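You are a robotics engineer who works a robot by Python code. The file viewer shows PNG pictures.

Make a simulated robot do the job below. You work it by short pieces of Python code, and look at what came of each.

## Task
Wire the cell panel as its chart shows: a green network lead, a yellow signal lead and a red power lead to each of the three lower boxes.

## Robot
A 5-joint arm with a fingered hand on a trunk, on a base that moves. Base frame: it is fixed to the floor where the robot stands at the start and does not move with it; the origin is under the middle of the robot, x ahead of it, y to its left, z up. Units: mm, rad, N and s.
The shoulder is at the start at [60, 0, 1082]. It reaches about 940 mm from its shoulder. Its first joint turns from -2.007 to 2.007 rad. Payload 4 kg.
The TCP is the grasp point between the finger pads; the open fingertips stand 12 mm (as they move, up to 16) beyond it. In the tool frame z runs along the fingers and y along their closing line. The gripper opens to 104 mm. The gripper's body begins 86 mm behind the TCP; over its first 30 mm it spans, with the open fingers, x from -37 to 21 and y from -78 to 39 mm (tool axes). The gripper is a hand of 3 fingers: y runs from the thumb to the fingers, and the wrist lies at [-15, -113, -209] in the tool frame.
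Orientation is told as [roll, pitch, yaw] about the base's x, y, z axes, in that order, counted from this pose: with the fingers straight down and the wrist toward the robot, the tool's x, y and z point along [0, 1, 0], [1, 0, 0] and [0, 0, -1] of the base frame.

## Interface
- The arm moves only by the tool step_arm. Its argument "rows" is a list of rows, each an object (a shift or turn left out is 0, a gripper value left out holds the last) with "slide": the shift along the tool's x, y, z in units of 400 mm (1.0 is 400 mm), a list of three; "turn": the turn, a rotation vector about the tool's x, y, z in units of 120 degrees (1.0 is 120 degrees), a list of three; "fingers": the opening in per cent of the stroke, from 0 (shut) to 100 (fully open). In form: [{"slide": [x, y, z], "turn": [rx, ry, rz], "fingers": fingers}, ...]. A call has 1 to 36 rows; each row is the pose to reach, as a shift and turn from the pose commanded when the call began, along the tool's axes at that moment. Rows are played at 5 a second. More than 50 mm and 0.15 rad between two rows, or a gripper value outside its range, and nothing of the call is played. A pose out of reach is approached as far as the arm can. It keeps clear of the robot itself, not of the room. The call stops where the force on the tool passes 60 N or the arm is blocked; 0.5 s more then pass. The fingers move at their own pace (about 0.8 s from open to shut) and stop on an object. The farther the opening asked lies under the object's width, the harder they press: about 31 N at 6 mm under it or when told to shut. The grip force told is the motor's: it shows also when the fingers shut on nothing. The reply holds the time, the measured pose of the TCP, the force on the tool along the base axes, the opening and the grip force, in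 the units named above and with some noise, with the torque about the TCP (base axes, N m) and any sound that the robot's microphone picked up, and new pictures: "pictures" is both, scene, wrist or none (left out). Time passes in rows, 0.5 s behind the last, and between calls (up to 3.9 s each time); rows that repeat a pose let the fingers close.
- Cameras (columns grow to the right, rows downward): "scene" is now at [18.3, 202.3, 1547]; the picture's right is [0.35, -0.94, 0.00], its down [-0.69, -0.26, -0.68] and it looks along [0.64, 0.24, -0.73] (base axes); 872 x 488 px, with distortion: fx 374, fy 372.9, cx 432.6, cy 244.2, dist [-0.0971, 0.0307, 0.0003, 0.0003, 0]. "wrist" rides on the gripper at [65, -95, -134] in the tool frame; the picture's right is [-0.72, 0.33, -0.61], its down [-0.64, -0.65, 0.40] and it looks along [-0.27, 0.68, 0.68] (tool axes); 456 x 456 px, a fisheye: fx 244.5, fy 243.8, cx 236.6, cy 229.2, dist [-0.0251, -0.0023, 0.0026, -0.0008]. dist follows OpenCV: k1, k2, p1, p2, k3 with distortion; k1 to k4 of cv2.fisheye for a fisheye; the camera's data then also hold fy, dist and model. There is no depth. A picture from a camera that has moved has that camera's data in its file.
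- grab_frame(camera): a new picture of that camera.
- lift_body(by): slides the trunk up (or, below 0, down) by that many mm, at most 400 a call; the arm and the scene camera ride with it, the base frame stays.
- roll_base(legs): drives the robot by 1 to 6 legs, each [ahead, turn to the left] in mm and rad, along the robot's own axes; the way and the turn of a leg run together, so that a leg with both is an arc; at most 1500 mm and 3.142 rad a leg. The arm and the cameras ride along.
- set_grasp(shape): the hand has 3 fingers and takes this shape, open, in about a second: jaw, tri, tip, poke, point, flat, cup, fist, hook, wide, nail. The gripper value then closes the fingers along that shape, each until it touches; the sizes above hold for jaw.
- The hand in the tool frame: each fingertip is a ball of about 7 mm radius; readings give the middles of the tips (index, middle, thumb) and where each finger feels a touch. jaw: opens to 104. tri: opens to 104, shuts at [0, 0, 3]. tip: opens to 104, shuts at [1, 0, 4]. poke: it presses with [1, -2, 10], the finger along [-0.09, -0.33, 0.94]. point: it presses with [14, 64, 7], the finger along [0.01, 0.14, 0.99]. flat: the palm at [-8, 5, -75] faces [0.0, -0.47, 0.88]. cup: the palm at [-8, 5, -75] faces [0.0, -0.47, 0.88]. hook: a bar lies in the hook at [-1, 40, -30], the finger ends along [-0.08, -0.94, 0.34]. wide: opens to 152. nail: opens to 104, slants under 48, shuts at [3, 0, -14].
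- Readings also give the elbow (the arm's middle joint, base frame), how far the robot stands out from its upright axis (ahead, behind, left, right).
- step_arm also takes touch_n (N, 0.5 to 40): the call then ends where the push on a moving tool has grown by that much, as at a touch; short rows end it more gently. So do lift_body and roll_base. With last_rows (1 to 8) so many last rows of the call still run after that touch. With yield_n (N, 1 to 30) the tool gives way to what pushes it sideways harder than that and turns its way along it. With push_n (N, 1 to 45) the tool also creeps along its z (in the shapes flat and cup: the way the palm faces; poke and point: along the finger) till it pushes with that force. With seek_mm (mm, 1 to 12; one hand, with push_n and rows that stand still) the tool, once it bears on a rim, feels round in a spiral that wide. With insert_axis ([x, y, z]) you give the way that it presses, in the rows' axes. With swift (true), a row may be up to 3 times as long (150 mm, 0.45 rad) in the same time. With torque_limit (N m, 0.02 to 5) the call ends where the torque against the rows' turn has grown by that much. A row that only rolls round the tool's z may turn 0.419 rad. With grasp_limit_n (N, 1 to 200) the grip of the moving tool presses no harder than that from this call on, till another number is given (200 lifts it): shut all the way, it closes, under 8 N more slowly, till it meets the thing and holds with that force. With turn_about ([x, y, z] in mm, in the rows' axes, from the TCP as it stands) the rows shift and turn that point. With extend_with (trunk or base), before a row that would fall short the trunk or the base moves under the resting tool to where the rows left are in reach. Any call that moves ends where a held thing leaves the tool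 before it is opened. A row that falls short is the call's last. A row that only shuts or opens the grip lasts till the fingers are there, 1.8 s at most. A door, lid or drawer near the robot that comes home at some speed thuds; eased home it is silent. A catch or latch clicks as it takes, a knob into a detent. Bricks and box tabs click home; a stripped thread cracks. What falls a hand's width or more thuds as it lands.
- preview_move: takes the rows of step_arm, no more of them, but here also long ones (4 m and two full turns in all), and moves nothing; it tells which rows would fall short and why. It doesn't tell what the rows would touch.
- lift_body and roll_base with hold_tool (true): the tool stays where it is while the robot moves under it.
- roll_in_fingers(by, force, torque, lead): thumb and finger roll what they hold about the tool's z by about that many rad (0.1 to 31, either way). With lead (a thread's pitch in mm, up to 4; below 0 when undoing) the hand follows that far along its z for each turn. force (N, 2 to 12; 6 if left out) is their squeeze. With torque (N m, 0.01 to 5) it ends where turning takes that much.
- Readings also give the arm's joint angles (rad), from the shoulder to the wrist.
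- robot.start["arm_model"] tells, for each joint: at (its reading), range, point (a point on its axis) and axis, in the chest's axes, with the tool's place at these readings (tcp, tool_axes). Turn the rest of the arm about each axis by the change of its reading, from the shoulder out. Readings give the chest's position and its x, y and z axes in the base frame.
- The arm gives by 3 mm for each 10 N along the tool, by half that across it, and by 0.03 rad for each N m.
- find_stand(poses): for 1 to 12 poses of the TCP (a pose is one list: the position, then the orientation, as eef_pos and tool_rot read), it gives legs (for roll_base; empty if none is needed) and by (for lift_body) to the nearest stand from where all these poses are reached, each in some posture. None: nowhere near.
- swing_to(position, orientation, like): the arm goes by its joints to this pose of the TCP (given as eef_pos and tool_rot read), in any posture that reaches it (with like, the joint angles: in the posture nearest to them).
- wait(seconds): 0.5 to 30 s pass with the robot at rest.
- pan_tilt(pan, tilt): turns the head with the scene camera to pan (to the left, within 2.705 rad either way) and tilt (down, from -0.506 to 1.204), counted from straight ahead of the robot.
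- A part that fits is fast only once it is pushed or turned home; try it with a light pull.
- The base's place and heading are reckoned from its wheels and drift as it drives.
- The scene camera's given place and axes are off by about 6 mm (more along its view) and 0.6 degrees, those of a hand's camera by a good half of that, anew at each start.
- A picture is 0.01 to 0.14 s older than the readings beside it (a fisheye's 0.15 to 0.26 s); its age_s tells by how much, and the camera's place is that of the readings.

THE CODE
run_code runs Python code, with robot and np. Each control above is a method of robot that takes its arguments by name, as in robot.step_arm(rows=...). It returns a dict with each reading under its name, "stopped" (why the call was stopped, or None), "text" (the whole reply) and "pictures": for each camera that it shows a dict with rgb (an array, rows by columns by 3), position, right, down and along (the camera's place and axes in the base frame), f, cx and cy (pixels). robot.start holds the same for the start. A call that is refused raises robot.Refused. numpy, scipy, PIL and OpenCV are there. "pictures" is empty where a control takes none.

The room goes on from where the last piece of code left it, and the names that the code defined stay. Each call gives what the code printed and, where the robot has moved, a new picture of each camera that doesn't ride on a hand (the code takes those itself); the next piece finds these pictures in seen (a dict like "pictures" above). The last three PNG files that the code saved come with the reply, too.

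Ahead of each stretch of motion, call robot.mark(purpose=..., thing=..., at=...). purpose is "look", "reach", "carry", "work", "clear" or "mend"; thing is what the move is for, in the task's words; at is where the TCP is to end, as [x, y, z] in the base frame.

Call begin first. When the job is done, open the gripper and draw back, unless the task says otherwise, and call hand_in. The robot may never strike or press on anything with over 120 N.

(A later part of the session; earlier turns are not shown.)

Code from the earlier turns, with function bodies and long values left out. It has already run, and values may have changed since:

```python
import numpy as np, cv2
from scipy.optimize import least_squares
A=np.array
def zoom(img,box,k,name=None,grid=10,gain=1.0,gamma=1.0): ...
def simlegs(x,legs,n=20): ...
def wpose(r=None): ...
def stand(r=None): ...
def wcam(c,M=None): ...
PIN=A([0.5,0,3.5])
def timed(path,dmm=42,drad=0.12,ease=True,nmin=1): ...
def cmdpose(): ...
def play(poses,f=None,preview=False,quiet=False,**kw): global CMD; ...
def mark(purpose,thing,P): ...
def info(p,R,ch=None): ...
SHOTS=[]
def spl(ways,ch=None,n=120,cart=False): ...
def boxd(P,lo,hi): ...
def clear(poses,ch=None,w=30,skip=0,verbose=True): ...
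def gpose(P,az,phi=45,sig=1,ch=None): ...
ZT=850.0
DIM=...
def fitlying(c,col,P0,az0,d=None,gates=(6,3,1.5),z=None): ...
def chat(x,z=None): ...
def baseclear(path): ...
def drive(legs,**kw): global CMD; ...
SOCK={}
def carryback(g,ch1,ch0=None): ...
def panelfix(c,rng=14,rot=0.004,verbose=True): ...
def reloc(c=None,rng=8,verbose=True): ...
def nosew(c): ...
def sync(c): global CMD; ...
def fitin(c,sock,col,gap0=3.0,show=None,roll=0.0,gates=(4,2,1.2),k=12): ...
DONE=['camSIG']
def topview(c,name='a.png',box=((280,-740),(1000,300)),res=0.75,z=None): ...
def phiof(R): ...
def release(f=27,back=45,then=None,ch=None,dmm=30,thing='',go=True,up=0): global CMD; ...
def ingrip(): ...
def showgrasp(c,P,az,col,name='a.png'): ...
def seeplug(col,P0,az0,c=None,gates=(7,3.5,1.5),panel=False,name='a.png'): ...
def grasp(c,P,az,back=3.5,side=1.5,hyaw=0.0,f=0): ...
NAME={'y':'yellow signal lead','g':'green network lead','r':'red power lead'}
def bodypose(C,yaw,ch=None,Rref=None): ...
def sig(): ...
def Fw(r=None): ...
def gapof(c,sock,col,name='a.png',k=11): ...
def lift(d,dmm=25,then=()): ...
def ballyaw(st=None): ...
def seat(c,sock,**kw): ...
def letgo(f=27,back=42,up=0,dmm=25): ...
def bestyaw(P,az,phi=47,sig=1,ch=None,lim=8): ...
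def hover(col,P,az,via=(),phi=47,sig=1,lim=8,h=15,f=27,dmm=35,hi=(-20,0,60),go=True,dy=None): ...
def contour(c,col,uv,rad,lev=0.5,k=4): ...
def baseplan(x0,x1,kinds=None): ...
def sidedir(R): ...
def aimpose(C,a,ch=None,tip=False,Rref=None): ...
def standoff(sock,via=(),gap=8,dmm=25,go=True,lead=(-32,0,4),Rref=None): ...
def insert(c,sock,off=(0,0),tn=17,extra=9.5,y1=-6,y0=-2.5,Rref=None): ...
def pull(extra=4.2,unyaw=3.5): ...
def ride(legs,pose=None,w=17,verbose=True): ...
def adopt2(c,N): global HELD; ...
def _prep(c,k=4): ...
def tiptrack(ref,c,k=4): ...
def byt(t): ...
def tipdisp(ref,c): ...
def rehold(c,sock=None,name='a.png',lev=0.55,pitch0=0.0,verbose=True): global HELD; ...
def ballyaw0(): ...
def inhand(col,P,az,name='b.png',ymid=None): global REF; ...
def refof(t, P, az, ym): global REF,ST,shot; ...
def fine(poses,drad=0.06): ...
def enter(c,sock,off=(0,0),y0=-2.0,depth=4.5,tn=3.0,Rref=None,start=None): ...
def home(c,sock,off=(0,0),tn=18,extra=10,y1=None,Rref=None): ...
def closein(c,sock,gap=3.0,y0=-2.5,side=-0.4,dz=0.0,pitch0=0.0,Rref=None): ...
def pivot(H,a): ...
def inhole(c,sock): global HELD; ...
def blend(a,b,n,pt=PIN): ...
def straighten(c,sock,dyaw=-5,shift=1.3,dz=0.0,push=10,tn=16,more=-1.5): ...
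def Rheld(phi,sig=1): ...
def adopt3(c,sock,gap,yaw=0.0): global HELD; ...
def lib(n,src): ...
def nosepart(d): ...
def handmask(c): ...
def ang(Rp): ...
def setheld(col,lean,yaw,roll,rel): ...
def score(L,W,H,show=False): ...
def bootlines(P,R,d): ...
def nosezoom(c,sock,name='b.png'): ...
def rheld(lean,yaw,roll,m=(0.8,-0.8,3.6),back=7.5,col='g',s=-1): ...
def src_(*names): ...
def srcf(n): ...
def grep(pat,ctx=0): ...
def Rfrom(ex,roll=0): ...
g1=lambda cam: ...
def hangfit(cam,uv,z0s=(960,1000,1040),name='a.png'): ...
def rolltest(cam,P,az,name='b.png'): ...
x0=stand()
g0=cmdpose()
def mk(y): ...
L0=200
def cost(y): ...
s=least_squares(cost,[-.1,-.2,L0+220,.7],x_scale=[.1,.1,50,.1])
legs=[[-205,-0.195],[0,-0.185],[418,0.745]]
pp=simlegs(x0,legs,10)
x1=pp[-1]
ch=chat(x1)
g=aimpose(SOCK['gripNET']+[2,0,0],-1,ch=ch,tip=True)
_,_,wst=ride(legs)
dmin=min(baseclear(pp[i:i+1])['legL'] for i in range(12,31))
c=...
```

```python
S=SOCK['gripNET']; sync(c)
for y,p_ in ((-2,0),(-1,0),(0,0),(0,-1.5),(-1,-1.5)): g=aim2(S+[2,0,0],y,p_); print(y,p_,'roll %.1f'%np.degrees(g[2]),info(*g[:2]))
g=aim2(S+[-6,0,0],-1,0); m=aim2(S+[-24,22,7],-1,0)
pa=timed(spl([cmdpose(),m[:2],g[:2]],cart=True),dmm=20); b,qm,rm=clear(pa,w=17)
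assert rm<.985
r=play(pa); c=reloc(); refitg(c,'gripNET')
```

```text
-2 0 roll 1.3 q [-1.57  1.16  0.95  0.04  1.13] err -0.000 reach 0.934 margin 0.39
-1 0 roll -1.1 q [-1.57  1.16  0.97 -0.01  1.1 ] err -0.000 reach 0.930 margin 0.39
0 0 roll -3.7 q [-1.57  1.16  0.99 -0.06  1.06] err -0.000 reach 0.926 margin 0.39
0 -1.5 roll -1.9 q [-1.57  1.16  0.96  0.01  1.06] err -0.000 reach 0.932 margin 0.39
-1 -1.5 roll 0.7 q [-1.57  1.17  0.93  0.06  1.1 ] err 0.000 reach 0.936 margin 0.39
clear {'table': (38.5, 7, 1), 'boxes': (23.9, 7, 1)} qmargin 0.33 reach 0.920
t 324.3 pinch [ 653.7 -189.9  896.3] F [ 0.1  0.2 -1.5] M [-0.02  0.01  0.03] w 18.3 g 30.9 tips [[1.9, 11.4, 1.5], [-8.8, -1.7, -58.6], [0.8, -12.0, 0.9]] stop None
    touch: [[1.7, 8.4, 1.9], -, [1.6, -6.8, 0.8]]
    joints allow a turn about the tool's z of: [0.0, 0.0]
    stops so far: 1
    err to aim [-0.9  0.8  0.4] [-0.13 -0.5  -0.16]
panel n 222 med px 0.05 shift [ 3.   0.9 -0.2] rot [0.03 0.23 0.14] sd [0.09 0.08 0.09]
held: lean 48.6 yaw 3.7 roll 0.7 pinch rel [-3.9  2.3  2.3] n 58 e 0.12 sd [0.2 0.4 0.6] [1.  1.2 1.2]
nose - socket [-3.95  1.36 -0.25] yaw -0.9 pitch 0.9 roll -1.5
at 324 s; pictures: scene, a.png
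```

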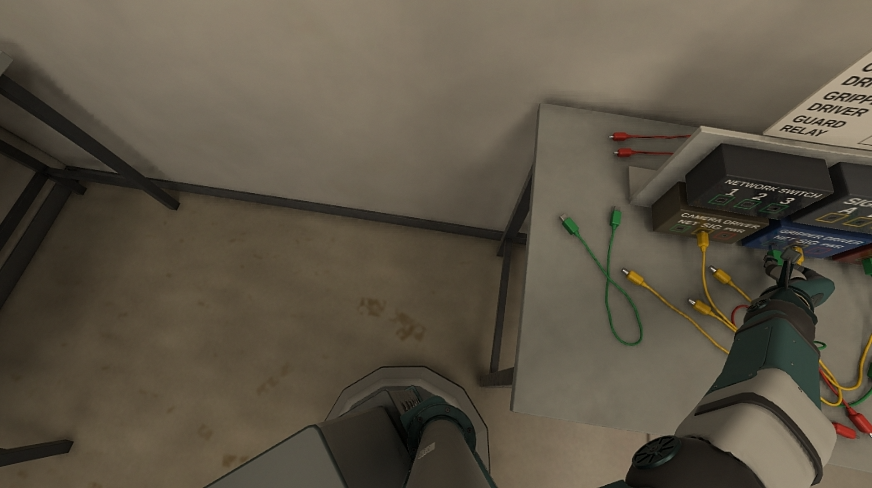

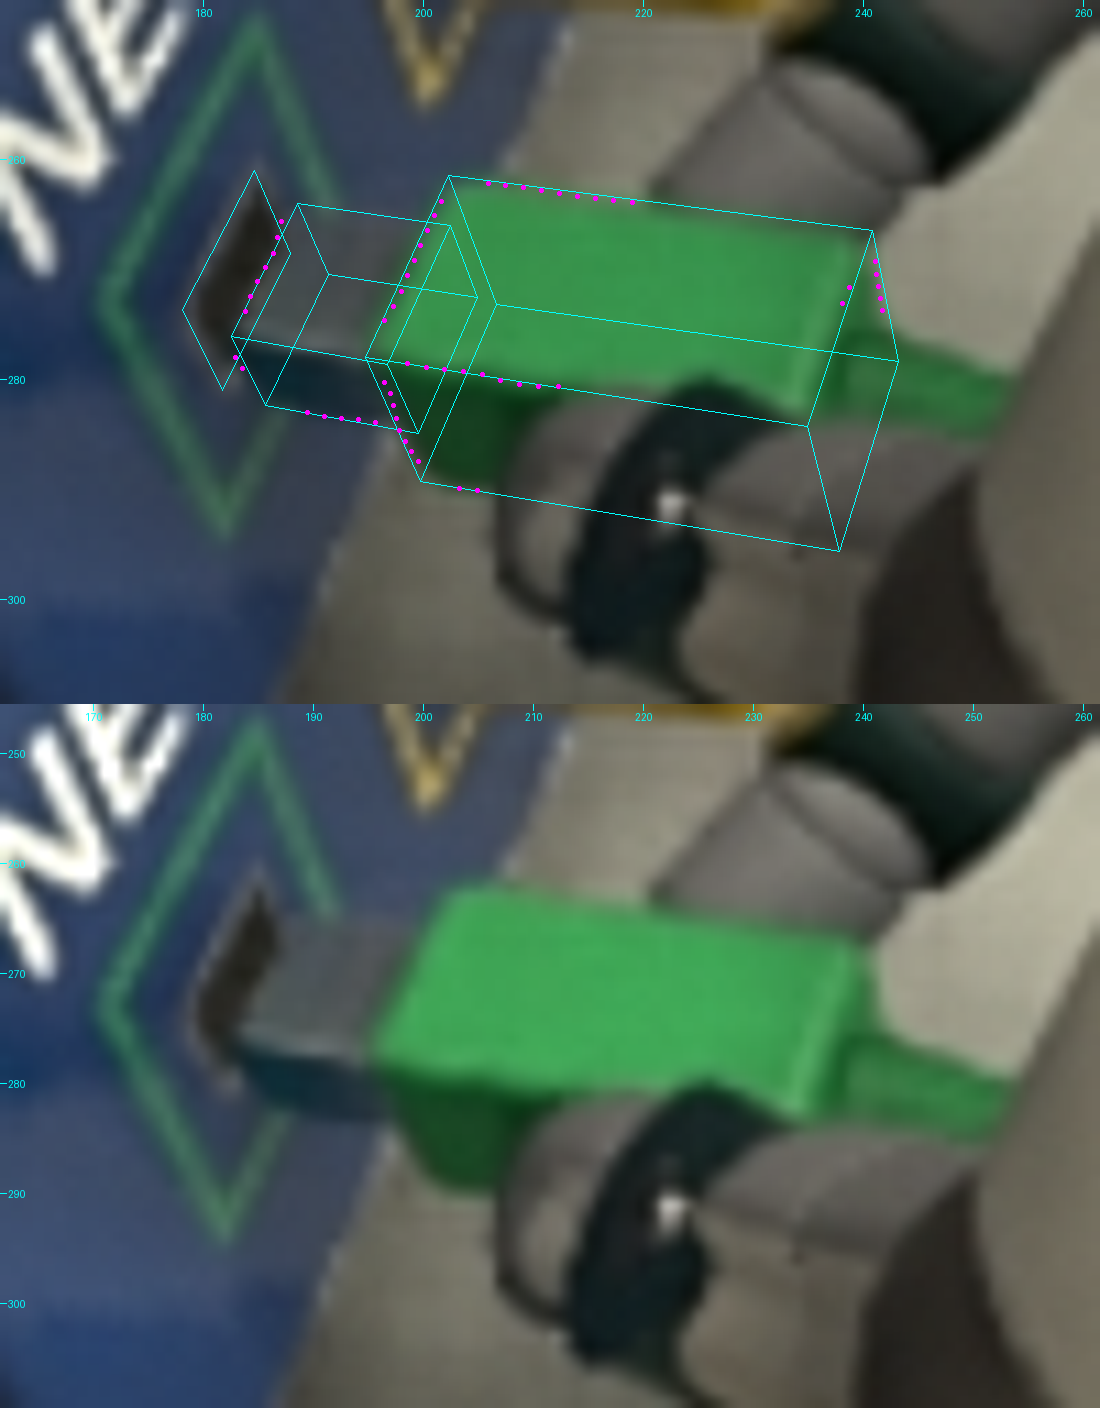

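```python
Sg=SOCK['guardNET']; d=DIM['g']
cand=[s for s in SHOTS if s['model']=='fisheye' and 'fix' in s and np.linalg.norm(s['tool'][0]+s['tool'][1]@PIN-(Sg+[-20,0,2]))<14]
for s in cand[-9:]:
    p,R=s['tool']; Pn=p+R@PIN; P0=Sg+[-d['L']/2-max(0,671-Pn[0]),0,0]
    out=[]
    (Q,Rq),x,K,e,sd=edgefit(s['fix'],P0,np.eye(3),d,E6,iters=(3,2,1.2,1,1),prior=A([5,5,5,.1,.2,.1]),mask=handmask(s),nose=False)
    N=Q+Rq[:,0]*(d['L']/2+d['nl']); tp=A(s['st']['fingertips'])
    print(round(s['st']['clock']),'pinch',(Pn-Sg).round(1),'nose',(N-Sg).round(1),'mouth',(Q+Rq[:,0]*d['L']/2-Sg).round(1),ang(Rq),len(K),round(e,2),'ytool %.1f'%(R.T@(Q-p))[1],'tipmid %.1f'%((tp[0,1]+tp[2,1])/2),s['st']['grasp_force'])
```

```text
154 pinch [-29.2  -2.5  -4.5] nose [ 0.8 -1.  -2.4] mouth [-11.   -1.4  -3.4] [2.  5.  0.9] 35 0.1 ytool -0.7 tipmid -1.9 31.1
155 pinch [-27.6  -2.   -1.5] nose [ 2.6 -1.  -2.2] mouth [-9.1 -1.6 -2.5] [2.9 1.6 0. ] 36 0.09 ytool 0.2 tipmid -0.7 31.4
157 pinch [-24.   -0.8  -0.1] nose [ 5.8 -0.7 -2.7] mouth [-6.  -1.2 -2.5] [ 2.4 -0.8  0.6] 33 0.11 ytool 0.8 tipmid 0.0 31.4
159 pinch [-16.2  -1.7   0.2] nose [11.3 -0.4  0.5] mouth [-0.5 -0.5 -0.3] [ 0.7  3.8 -0.6] 36 0.15 ytool -0.9 tipmid 0.2 30.6
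160 pinch [-18.   -1.3  -0.6] nose [12.  -1.  -0.9] mouth [ 0.2 -0.9 -1.5] [-0.5  2.8 -0.4] 37 0.11 ytool -0.7 tipmid -1.2 31.1
at 324 s; pictures: none, as the robot has not moved
```

```python
lib(46,'''
def losfix(y=None):
    """slide the held plug along the camera's line of sight till it lies between the pads"""
    global HELD
    tp=A(ST['fingertips']); y=0.5*(tp[0,1]+tp[2,1])/2+0.9 if y is None else y
    v=HELD['P']-MC_t; HELD=dict(HELD,P=HELD['P']+v*(y-HELD['P'][1])/v[1])
def nosestate(c,sock):
    n,Rp=nosew(c); print(sock,'nose',(n-SOCK[sock]).round(1),'yaw,pitch,roll',ang(Rp),'|',heldinfo()); return n-SOCK[sock]
def enterg(c,sock,yaw=-1.0,pitch=0.0,off=(0,0),depth=4.5,tn=3.0,first=None):
    sync(c); S=SOCK[sock]; n0=nosew(c)[0][0]-S[0]
    ds=(first or [min(n0,-3.5),-2.6])+[-1.2,0.2,1.6,3.0,depth]
    poses=fine([aim2(S+[x,off[0],off[1]],yaw,pitch)[:2] for x in ds])
    mark('work',NAME[HELD['col']],poses[-1][0]); r=play(poses,touch_n=tn); return r
''')
losfix(); nosestate(c,'gripNET')
r=enterg(c,'gripNET',yaw=-1.3); c=reloc(); refitg(c,'gripNET'); losfix(); nosestate(c,'gripNET')
```

```text
gripNET nose [-4.8  2.8  1.6] yaw,pitch,roll [-0.9  0.9 -1.5] | lean 48.6 yaw 3.7 roll 0.7 pinch rel [-3.1  1.   0.3]
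t 326.5 pinch [ 664.9 -191.6  895.2] F [-1.4  0.7  0.3] M [-0.02  0.02 -0.03] w 18.3 g 30.7 tips [[1.9, 11.4, 1.5], [-8.8, -1.7, -58.6], [0.8, -12.0, 0.9]] stop stopped in row 7: the force on the tool changed by as much as was asked; the commanded pose now lies on the row's line, as far along as the tool got
    touch: [[1.2, 7.4, 1.6], -, [0.5, -7.2, 0.5]]
    joints allow a turn about the tool's z of: [0.0, 0.0]
    stops so far: 1
    stopped in row 7: the force on the tool changed by as much as was asked; the commanded pose now lies on the row's line, as far along as the tool got
    err to aim [-0.8  0.3  0.9] [-0.29 -0.06  0.01]
panel n 217 med px 0.06 shift [-1.4 -0.2 -0.4] rot [-0.04  0.26 -0.13] sd [0.09 0.08 0.07]
held: lean 51.6 yaw 0.7 roll 0.4 pinch rel [-3.1  0.9  0.8] n 61 e 0.11 sd [0.4 0.5 0.6] [1.  0.9 1. ]
nose - socket [ 2.16 -1.51 -2.04] yaw -4.1 pitch -3.5 roll 1.4
gripNET nose [ 2.1 -1.3 -1.8] yaw,pitch,roll [-4.1 -3.5  1.4] | lean 51.6 yaw 0.7 roll 0.4 pinch rel [-2.9  0.8  0.5]
at 326 s; pictures: scene, a.png
```

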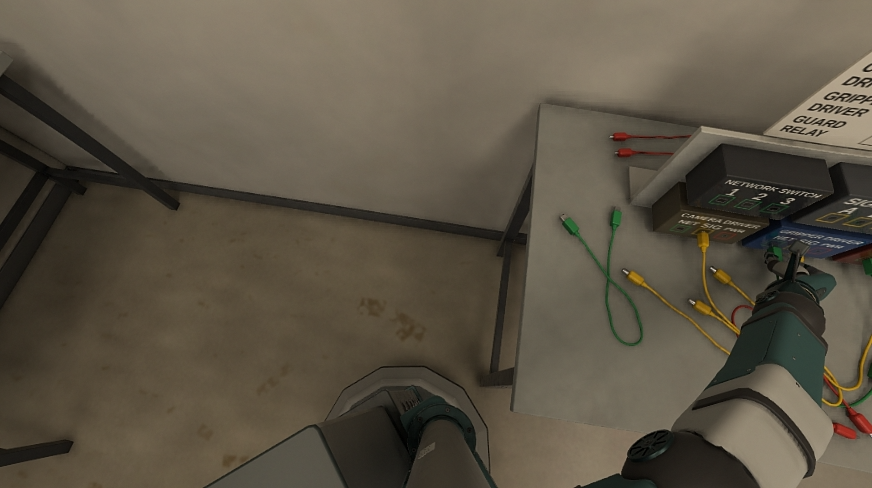

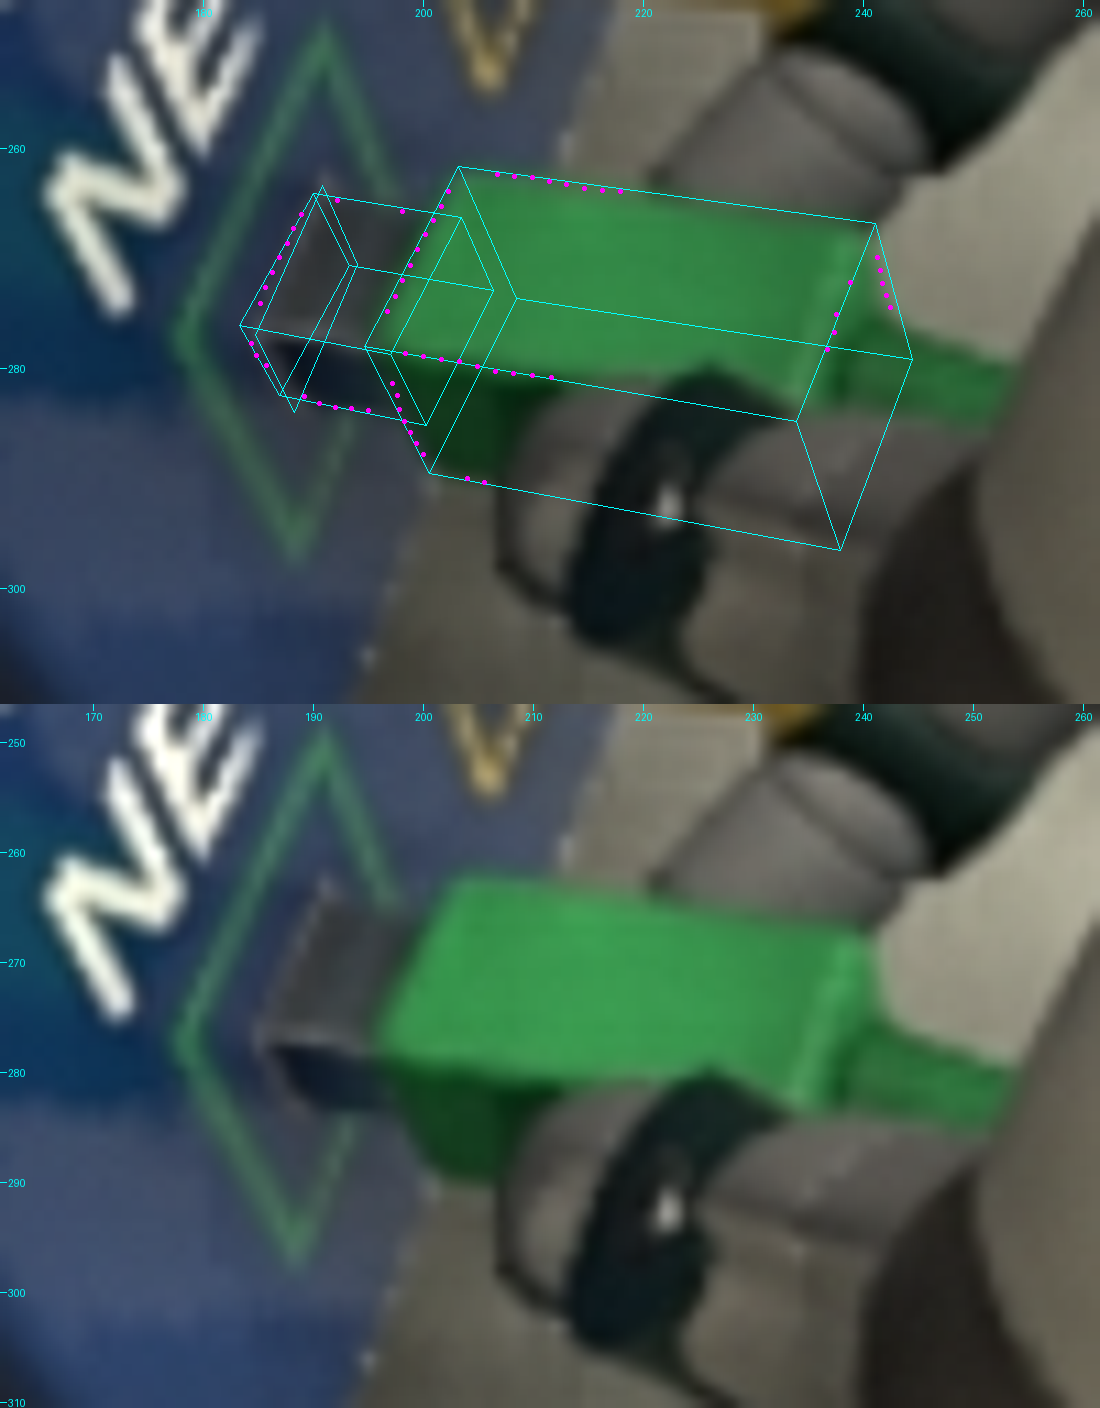

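```python
setheld('g',49.3,3.4,0.7,(-3.1,1.0,0.4)); nosestate(c,'gripNET')
sync(c); n0=nosew(c)[0]-S
poses=fine([aim2(S+[x,n0[1]*.4,n0[2]*.4],-1.3,0)[:2] for x in np.arange(n0[0]+1.3,10,1.4)])
r=play(poses,touch_n=7); c=reloc(); nosestate(c,'gripNET'); fitin(c,'gripNET',adopt=False)
```

```text
gripNET nose [ 2.1 -1.3 -1.8] yaw,pitch,roll [-4.1 -3.5  1.4] | lean 51.6 yaw 0.7 roll 0.4 pinch rel [-2.9  0.8  0.5]
t 328.4 pinch [ 663.1 -192.4  893.6] F [-6.   1.1  0.4] M [0.05 0.04 0.05] w 18.2 g 30.5 tips [[1.5, 12.2, 2.6], [-8.8, -1.7, -58.6], [2.9, -11.5, 0.7]] stop stopped in row 7: the force on the tool changed by as much as was asked; the commanded pose now lies on the row's line, as far along as the tool got
    touch: [[2.2, 9.4, 1.7], -, [1.7, -7.7, 1.3]]
    joints allow a turn about the tool's z of: [0.0, 0.0]
    stops so far: 1
    stopped in row 7: the force on the tool changed by as much as was asked; the commanded pose now lies on the row's line, as far along as the tool got
    err to aim [-7.3  0.2 -0. ] [-0.55 -0.58 -0.35]
panel n 236 med px 0.06 shift [ 1.3 -0.5  1.8] rot [-0.01  0.32  0.05] sd [0.09 0.07 0.1 ]
gripNET nose [ 2.6 -0.4 -0.5] yaw,pitch,roll [ -1.6   0.2 -10. ] | lean 51.6 yaw 0.7 roll 0.4 pinch rel [-2.9  0.8  0.5]
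gripNET nose [ 2.1 -0.  -0.1] gap 9.7 yaw,pitch,roll [-1.2 -1.2 -4.9] n 40 e 0.16 | lean 51.6 yaw 0.7 roll 0.4 pinch rel [-2.9  0.8  0.5]
at 328 s; pictures: scene, a.png
```

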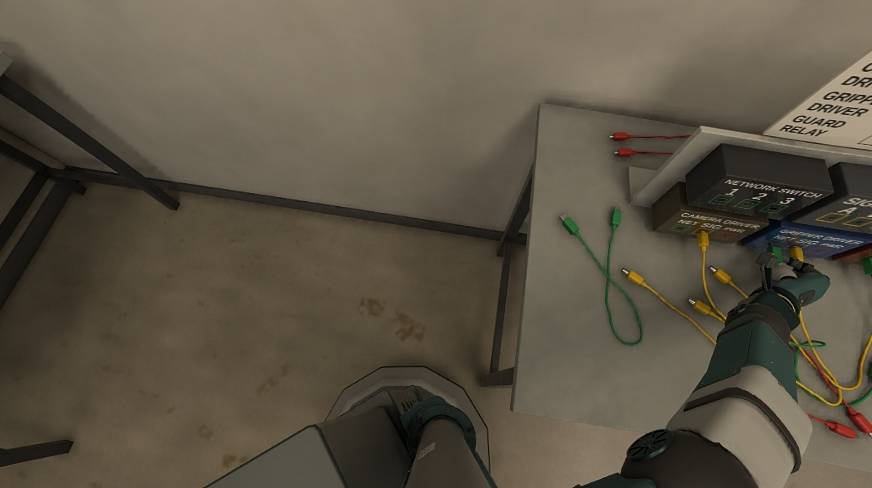

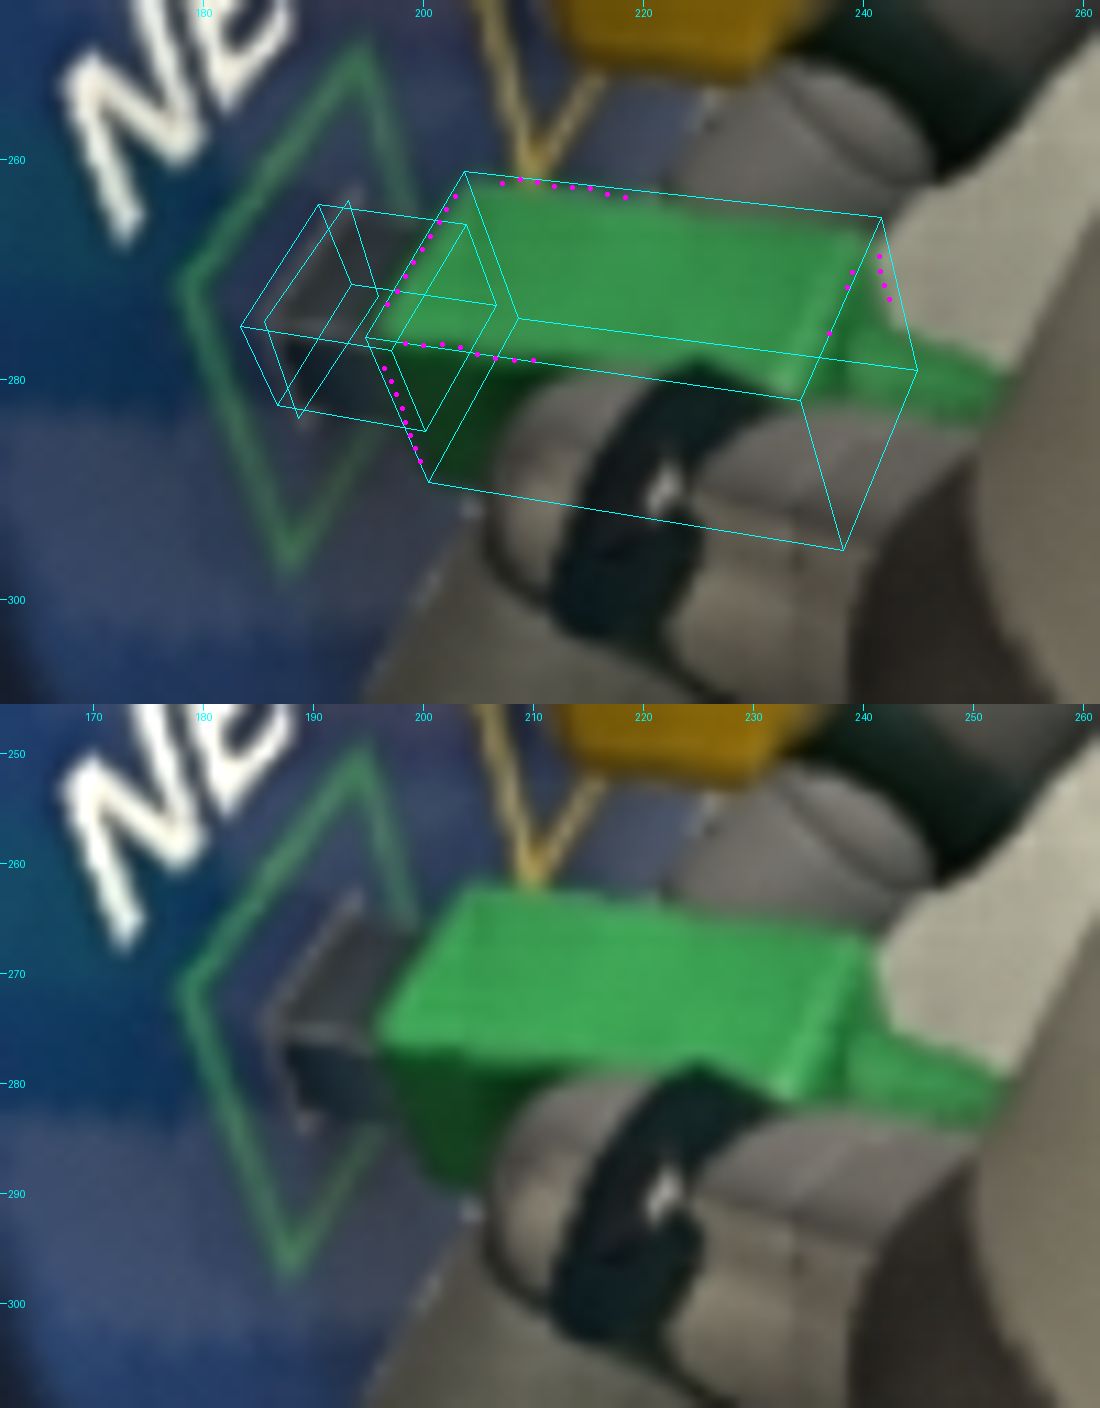

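```python
HELD=setheld('g',49.3,3.4,0.7,(-3.1,1.0,0.4)); nosestate(c,'gripNET'); sync(c)
g=aim2(S+[2.5,0,0.3],-1.2,0); print(np.degrees(g[2]))
poses=fine([aim2(S+[x,0,0.3],-1.2,0)[:2] for x in (2.8,3.6,5,6.4,7.8,9.2)],drad=.05)
r=play(poses,touch_n=7); c=reloc(); nosestate(c,'gripNET'); fitin(c,'gripNET',adopt=False)
```

```text
gripNET nose [2.8 1.  0.6] yaw,pitch,roll [  1.5   2.  -10.4] | lean 49.3 yaw 3.4 roll 0.7 pinch rel [-3.1  1.   0.4]
-0.39725923924621803
t 330.7 pinch [ 667.6 -193.1  894.4] F [-7.7  1.2  1. ] M [-0.01 -0.04 -0.04] w 18.0 g 31.1 tips [[2.5, 12.4, 2.1], [-8.8, -1.7, -58.6], [0.3, -11.2, 1.2]] stop None
    touch: [[0.6, 8.9, 2.4], -, [0.8, -6.5, 1.2]]
    joints allow a turn about the tool's z of: [0.0, 0.0]
    stops so far: 1
    err to aim [-2.8 -1.2 -0.2] [-0.17 -0.37 -0.29]
panel n 217 med px 0.05 shift [-0.  -0.7  1.8] rot [-0.02  0.19  0.08] sd [0.09 0.08 0.07]
gripNET nose [ 7.3 -1.4  0.8] yaw,pitch,roll [-1.3 -0.   0.2] | lean 49.3 yaw 3.4 roll 0.7 pinch rel [-3.1  1.   0.4]
gripNET nose [6.5 0.4 0. ] gap 5.3 yaw,pitch,roll [ 4.9  1.8 -0.5] n 33 e 0.15 | lean 49.3 yaw 3.4 roll 0.7 pinch rel [-3.1  1.   0.4]
at 331 s; pictures: scene, a.png
```

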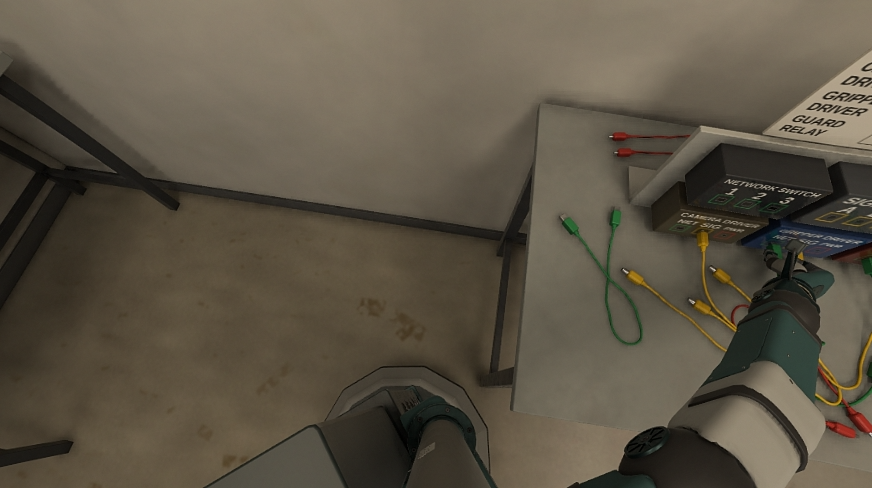

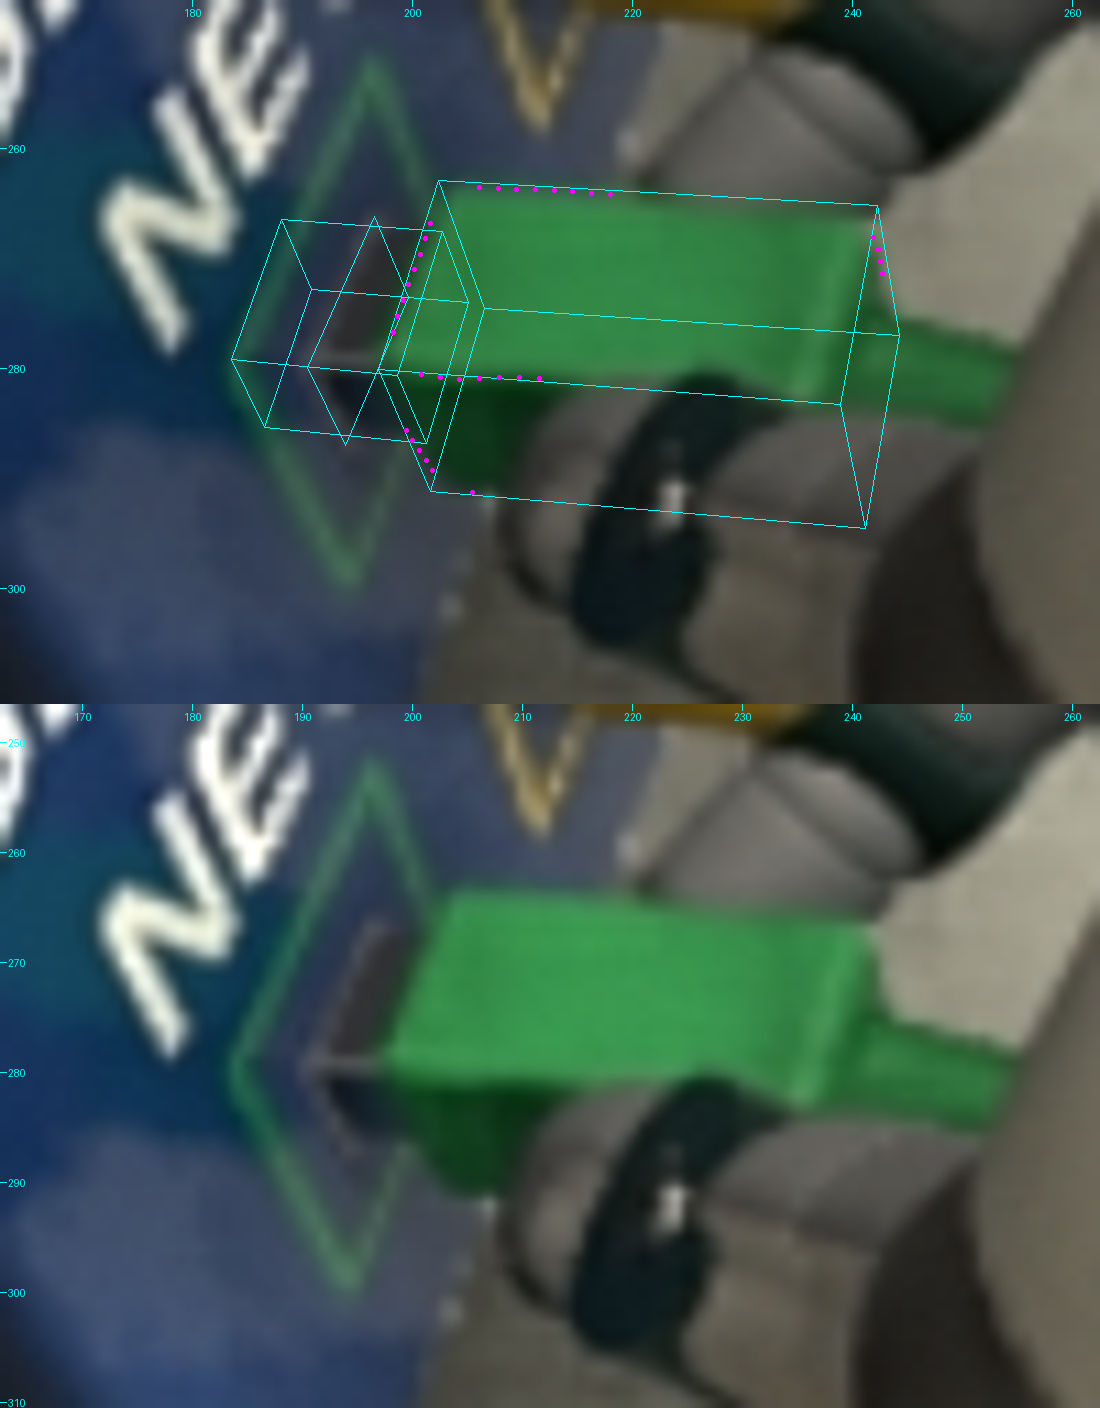

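```python
ok=nudge(c,[(0.6,1.0,0,1.5),(1.8,1.9,0,3),(3.3,2.4,0,4),(4.9,2.6,0,4.5),(6.5,2.6,0,4.5),(8.1,2.6,0,4.5),(9.5,2.6,0,4.5)],tn=11); print(ok)
if ok: tug(unroll=4)
c=reloc(); fitin(c,'gripNET',depth=11.5 if ok else 7,adopt=False)
```

```text
hand turns [ 2.7 -3.1 -1.9]
t 332.4 pinch [ 674.7 -193.7  898.4] F [-14.   -1.7   0.1] M [-0.04 -0.   -0.08] w 17.4 g 30.9 tips [[0.7, 12.0, 2.6], [-8.8, -1.7, -58.6], [-1.2, -11.4, 0.9]] stop None
    touch: [[-0.2, 9.0, 2.1], -, [-1.0, -7.2, 1.0]]
    joints allow a turn about the tool's z of: [0.0, 0.0]
    heard: snap
    stops so far: 1
    err to aim [-3.3 -3.2  3.3] [ 0.26 -0.04 -0.34]
True
t 334.3 pinch [ 671.9 -192.4  895.4] F [ 4.7 -1.9 -1.3] M [-0.05  0.02  0.04] w 17.3 g 30.8 tips [[0.7, 12.0, 2.6], [-8.8, -1.7, -58.6], [1.7, -12.0, 1.3]] stop None
    touch: [[1.2, 9.1, 1.9], -, [1.9, -6.5, 1.4]]
    joints allow a turn about the tool's z of: [0.0, 0.0]
    stops so far: 1
    err to aim [ 8.9  1.9 -3.1] [-0.37 -0.31  0.36]
pull [ 4.7 -1.9 -1.3]
panel n 218 med px 0.05 shift [ 0.2 -0.4 -2.7] rot [0.07 0.29 0.03] sd [0.08 0.06 0.07]
gripNET nose [12.   0.2  0.7] gap -0.2 yaw,pitch,roll [1.6 6.6 1.8] n 32 e 0.14 | lean 49.3 yaw 3.4 roll 0.7 pinch rel [-3.1  1.   0.4]
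at 334 s; pictures: scene, a.png
```

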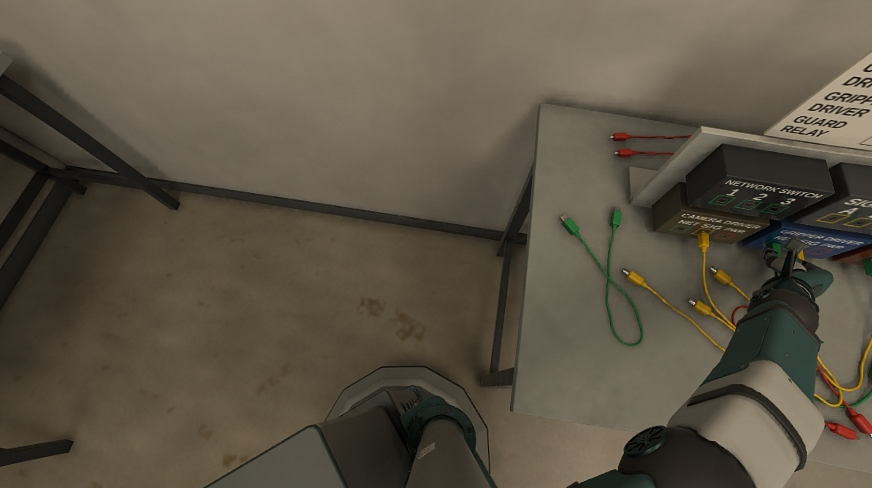

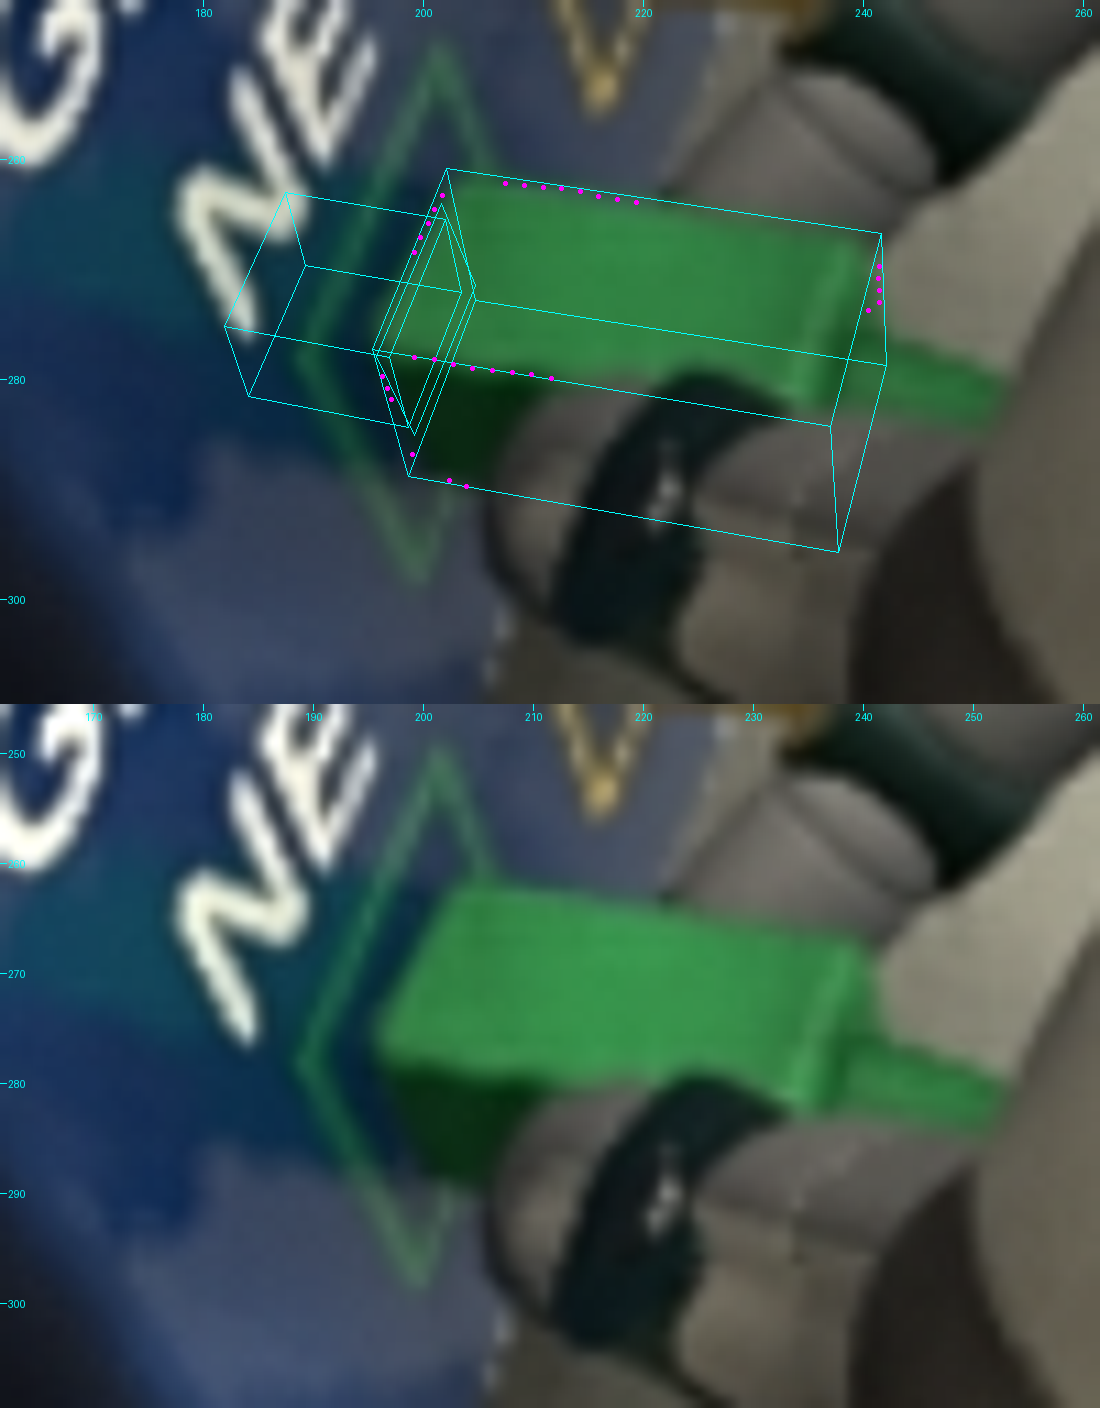

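```python
DONE=list(DONE)+['gripNET'] if isinstance(DONE,list) else DONE; print(type(DONE),DONE)
R1A=A([400,-322,ZT+8.3]); R1B=A([383,-290,ZT+8.3])
for P,az in ((R1A,-147),):
  for dz in (0,100,200,300,390):
    for D in (300,380,460,520):
        a=np.radians(az+134); sh=P[:2]-D*A([np.cos(a),np.sin(a)]); ch=chat([sh[0],sh[1]+60,-np.pi/2],z=1082+dz)
        try: p_,R_,a_=flatpose(P+[0,0,1.5],46,az,1,ch=ch); print(dz,D,sh.round(),'az %.0f'%a_,info(p_,R_,ch))
        except Exception as e: print(dz,D,'no')
```

```text
<class 'list'> ['camSIG', 'gripSIG', 'guardSIG', 'guardNET', 'gripNET']
0 300 [ 108. -255.] az -139 q [-1.48  0.84  1.76  1.52 -2.1 ] err 0.000 reach 0.716 margin 0.48
0 380 [  30. -237.] az -141 q [-1.45  1.    1.4   1.72 -2.1 ] err 0.000 reach 0.830 margin 0.28
0 460 [ -48. -219.] az -142 q [-1.43  1.25  0.89  1.99 -2.1 ] err 0.000 reach 0.944 margin 0.02
0 520 [-107. -205.] az -142 q [-1.42  1.58  0.21  2.33 -2.1 ] err 0.000 reach 1.030 margin -0.32
100 300 [ 108. -255.] az -139 q [-1.48  1.09  1.65  1.39 -2.1 ] err 0.000 reach 0.754 margin 0.48
100 380 [  30. -237.] az -141 q [-1.45  1.23  1.27  1.62 -2.1 ] err 0.000 reach 0.863 margin 0.39
100 460 [ -48. -219.] az -142 q [-1.43  1.5   0.68  1.95 -2.1 ] err 0.000 reach 0.973 margin 0.06
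100 520 [-107. -205.] az -142 q [-1.42  1.72  0.21  2.19 -2.1 ] err 0.000 reach 1.057 margin -0.19
200 300 [ 108. -255.] az -139 q [-1.48  1.35  1.45  1.32 -2.1 ] err 0.000 reach 0.816 margin 0.48
200 380 [  30. -237.] az -141 q [-1.45  1.51  1.03  1.59 -2.1 ] err 0.000 reach 0.918 margin 0.42
200 460 [ -48. -219.] az -142 q [-1.43  1.87  0.21  2.04 -2.1 ] err 0.000 reach 1.022 margin -0.03
200 520 [-107. -205.] az -142 q [-1.42  1.84  0.21  2.07 -2.1 ] err 0.000 reach 1.101 margin -0.06
300 300 [ 108. -255.] az -139 q [-1.48  1.66  1.13  1.34 -2.1 ] err 0.000 reach 0.896 margin 0.48
300 380 [  30. -237.] az -141 q [-1.45  1.91  0.5   1.72 -2.1 ] err 0.000 reach 0.990 margin 0.29
300 460 [ -48. -219.] az -142 q [-1.43  1.99  0.21  1.92 -2.1 ] err 0.000 reach 1.087 margin 0.09
300 520 [-107. -205.] az -142 q [-1.42  1.96  0.21  1.95 -2.1 ] err 0.000 reach 1.162 margin 0.05
390 300 [ 108. -255.] az -139 q [-1.48  2.03  0.6   1.49 -2.1 ] err 0.000 reach 0.981 margin 0.48
390 380 [  30. -237.] az -141 q [-1.45  2.15  0.21  1.76 -2.1 ] err 0.000 reach 1.067 margin 0.18
390 460 [ -48. -219.] az -142 q [-1.43  2.09  0.21  1.82 -2.1 ] err 0.000 reach 1.158 margin 0.18
390 520 [-107. -205.] az -142 q [-1.42  2.05  0.21  1.86 -2.1 ] err 0.000 reach 1.229 margin 0.15
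at 334 s; pictures: none, as the robot has not moved
```

```python
lib(47,'''
def rel5(q1,r,z,beta,q5):
    """a key given in the robot's own terms"""
    ch=wchest(); S=ch[0]+ch[1]@JP[1]; a=stand()[2]-q1; return (S[0]+r*np.cos(a),S[1]+r*np.sin(a),z,beta,q5)
def away(keys,back=42,up=4,f=27,dmm=40,drad=.13,go=True):
    """open, draw back along the fingers and go on through the keys"""
    p,R=cmdpose(); b1=snap5(p-R[:,2]*back*.4+[0,0,up*.4],R); b=snap5(p-R[:,2]*back+[0,0,up],R)
    pa=timed(path5([key5(b1),key5(b)]+list(keys)),dmm=dmm,drad=drad); bb,qm,rm=clear(pa[1:],w=f); print(len(pa),'rows')
    if not go: return pa
    assert qm>.02 and rm<.99
    mark('clear',NAME[HELD['col']],pa[-1][0]); return play([(p,R)]+pa,f=f,grasp_limit_n=200)
def look(pan,tilt,n=3):
    upd(robot.pan_tilt(pan=float(pan),tilt=float(tilt))); return shot('scene',n=n)
''')
x0=stand(); keys=[(560,-120,1010,45,.9),rel5(-1.2,500,1010,75,0.2)]
pa=away(keys,go=False)
f=lambda y:np.r_[simlegs(x0,[[y[0],0],[y[1],y[2]],[y[3],0]],8)[-1]-[15,-190,-np.pi/2]]*[1,1,30]
for a in (40,70):
    s=least_squares(lambda y:f(np.r_[a,y]),[300,.86,400]); legs=[[a,0],[s.x[0],s.x[1]],[s.x[2],0]]; print(np.round(legs,2).tolist(),s.fun.round(1)); ride(legs,pose=pa[-1],w=27); pp=simlegs(x0,legs,10); print([baseclear(pp[i:i+1])['legL'] for i in range(0,31,2)])
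```

```text
clear {'boxes': (36.4, 0, 1)} qmargin 0.41 reach 0.904
15 rows
[[40.0, 0.0], [199.22, 0.86], [451.74, 0.0]] [-0. -0.  0.]
ride {} tool ends [ 482. -432. 1013.] stand [  15. -190.] -90.0 {'legL': 18, 'barL': 37, 'edge': 285}
[18, 19, 20, 21, 23, 24, 32, 37, 40, 40, 38, 38, 54, 90, 140, 202]
[[70.0, 0.0], [142.95, 0.86], [481.74, 0.0]] [-0. -0.  0.]
ride {} tool ends [ 482. -432. 1013.] stand [  15. -190.] -90.0 {'legL': 18, 'barL': 37, 'edge': 285}
[18, 19, 22, 25, 28, 32, 39, 44, 46, 45, 42, 37, 49, 84, 137, 202]
at 334 s; pictures: none, as the robot has not moved
```

```python
r=away(keys)
if not r['stopped']:
    mark('reach',NAME['r'],R1A); r=drive([[70,0],[143,0.86],[490,0]]); cs=look(1.1,0.92); topview(cs,'a.png')
```

```text
clear {'boxes': (36.4, 0, 1)} qmargin 0.41 reach 0.904
15 rows
t 339.6 pinch [ 243.9  -51.7 1012.1] F [ 0.  -0.3 -0.1] M [0.01 0.02 0.  ] w 29.8 g 0.0 tips [[0.0, 21.5, 4.2], [-8.8, -4.5, -48.0], [-0.6, -22.0, 2.8]] stop None
    joints allow a turn about the tool's z of: [0.0, 0.0]
    stops so far: 1
    err to aim [-5.1 -5.7  2.1] [0.57 0.37 0.23]
t 345.5 pinch [ 465.8 -465.4 1012.6] F [ 0.4  0.1 -0.2] M [ 0.04 -0.02  0.04] w 29.8 g 0.0 tips [[0.0, 21.5, 4.2], [-8.8, -4.5, -48.0], [-0.6, -22.0, 2.8]] stop None
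    stops so far: 1
stand [   3.218 -209.21    -1.593] wanted [  14.931 -200.054   -1.566]
at 347 s; pictures: scene, a.png
```

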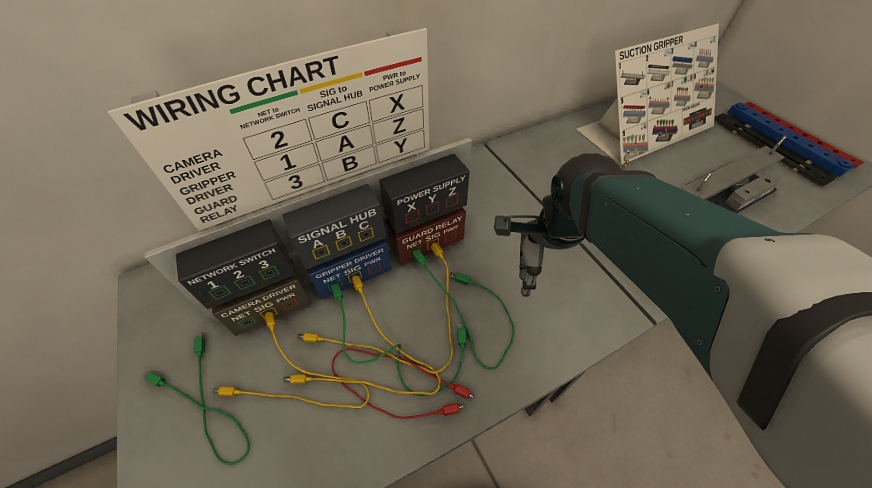

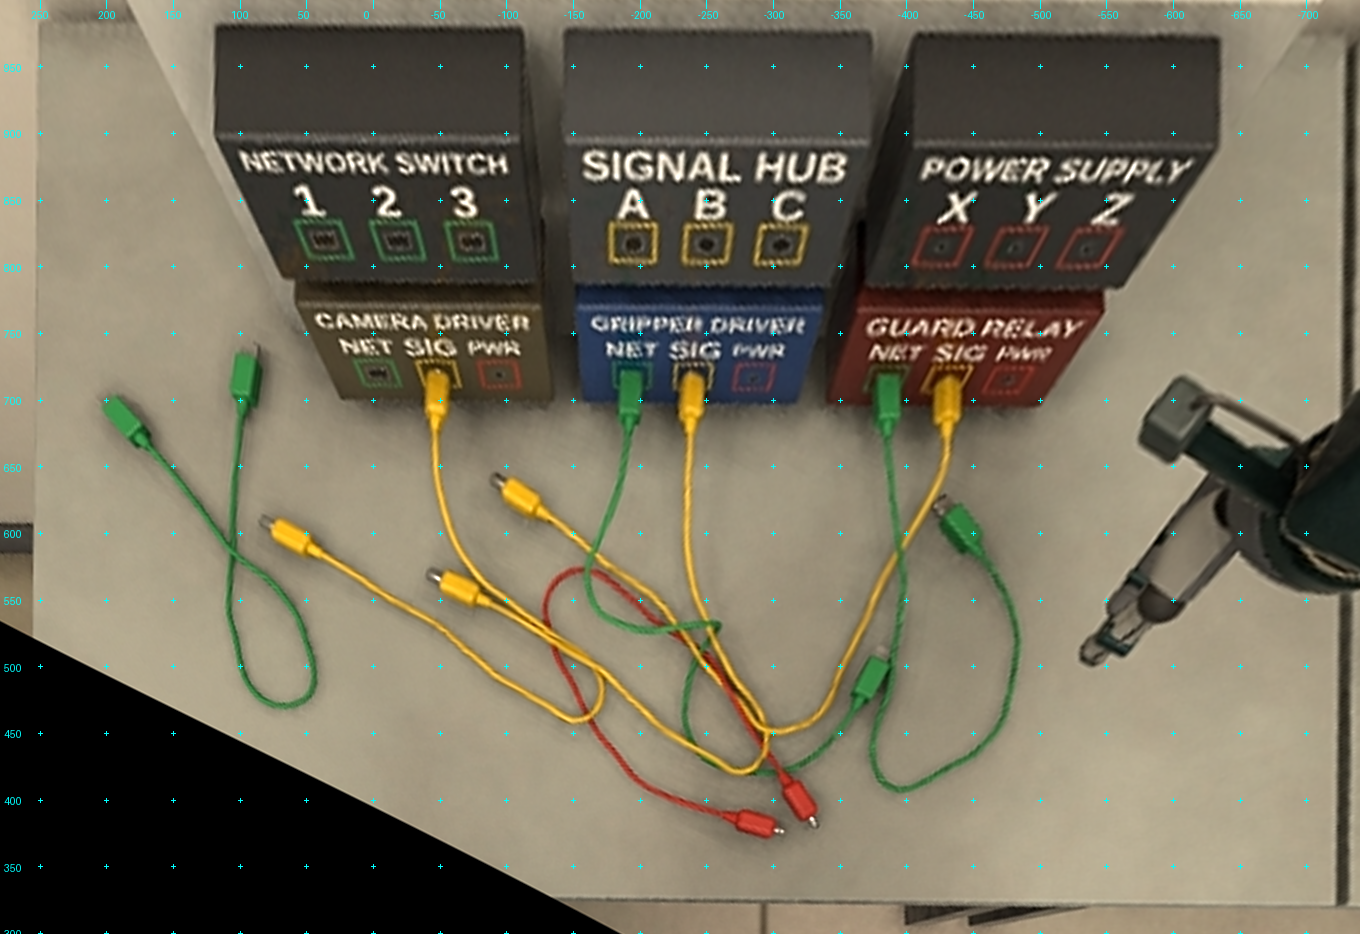

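```python
w=wcam(cs)
try: cf,x,_=panelfix(w,10); 
except Exception as e: print(e); cf=w
for nm,P,az in (('a',A([401,-320,ZT+8.3]),-147),('b',A([382,-286,ZT+8.3]),-105)):
    Q,a_,K,e=fitlying(cf,'r',P,np.radians(az)); print(nm,Q.round(1),np.degrees(a_).round(1),len(K),e)
    if nm=='a': R1A,azA=Q,np.degrees(a_)
zoom(cs,(380,330,490,425),12,'a.png',10,gain=1.3)
print(stand(),bestyaw(R1A,azA,46,1))
g=gpose(R1A+[0,0,15],azA,46,1); print(info(*g),phiof(g[1]),key5(g),key5(),DIM['r'])
```

```text
panel n 138 med px 0.06 shift [-1.2 -3.3 -0. ] rot [-0.1  0.   0.6] sd [ 1.32  1.08 30.  ]
a [ 399.7 -322.1  858.5] -143.0 69 0.521189191335167
b [ 380.6 -288.2  858.5] -107.9 74 0.5185648557716966
[   3.218 -209.21    -1.592] (np.float64(7.5), np.float64(45.949681186638536))
q [-1.56  1.29  0.99  2.14 -1.8 ] err -0.000 reach 0.925 margin -0.14 69.12744414131295 [ 399.654 -322.128  873.5     16.528   -1.796] [ 466.004 -464.998 1012.581   75.536    0.189] {'L': 28, 'W': 17, 'H': 17, 'rc': 5, 're': 2, 'bl': 11, 'b0': 4.5, 'b1': 3, 'nl': 12, 'nr': 2.75}
at 347 s; pictures: a.png
```

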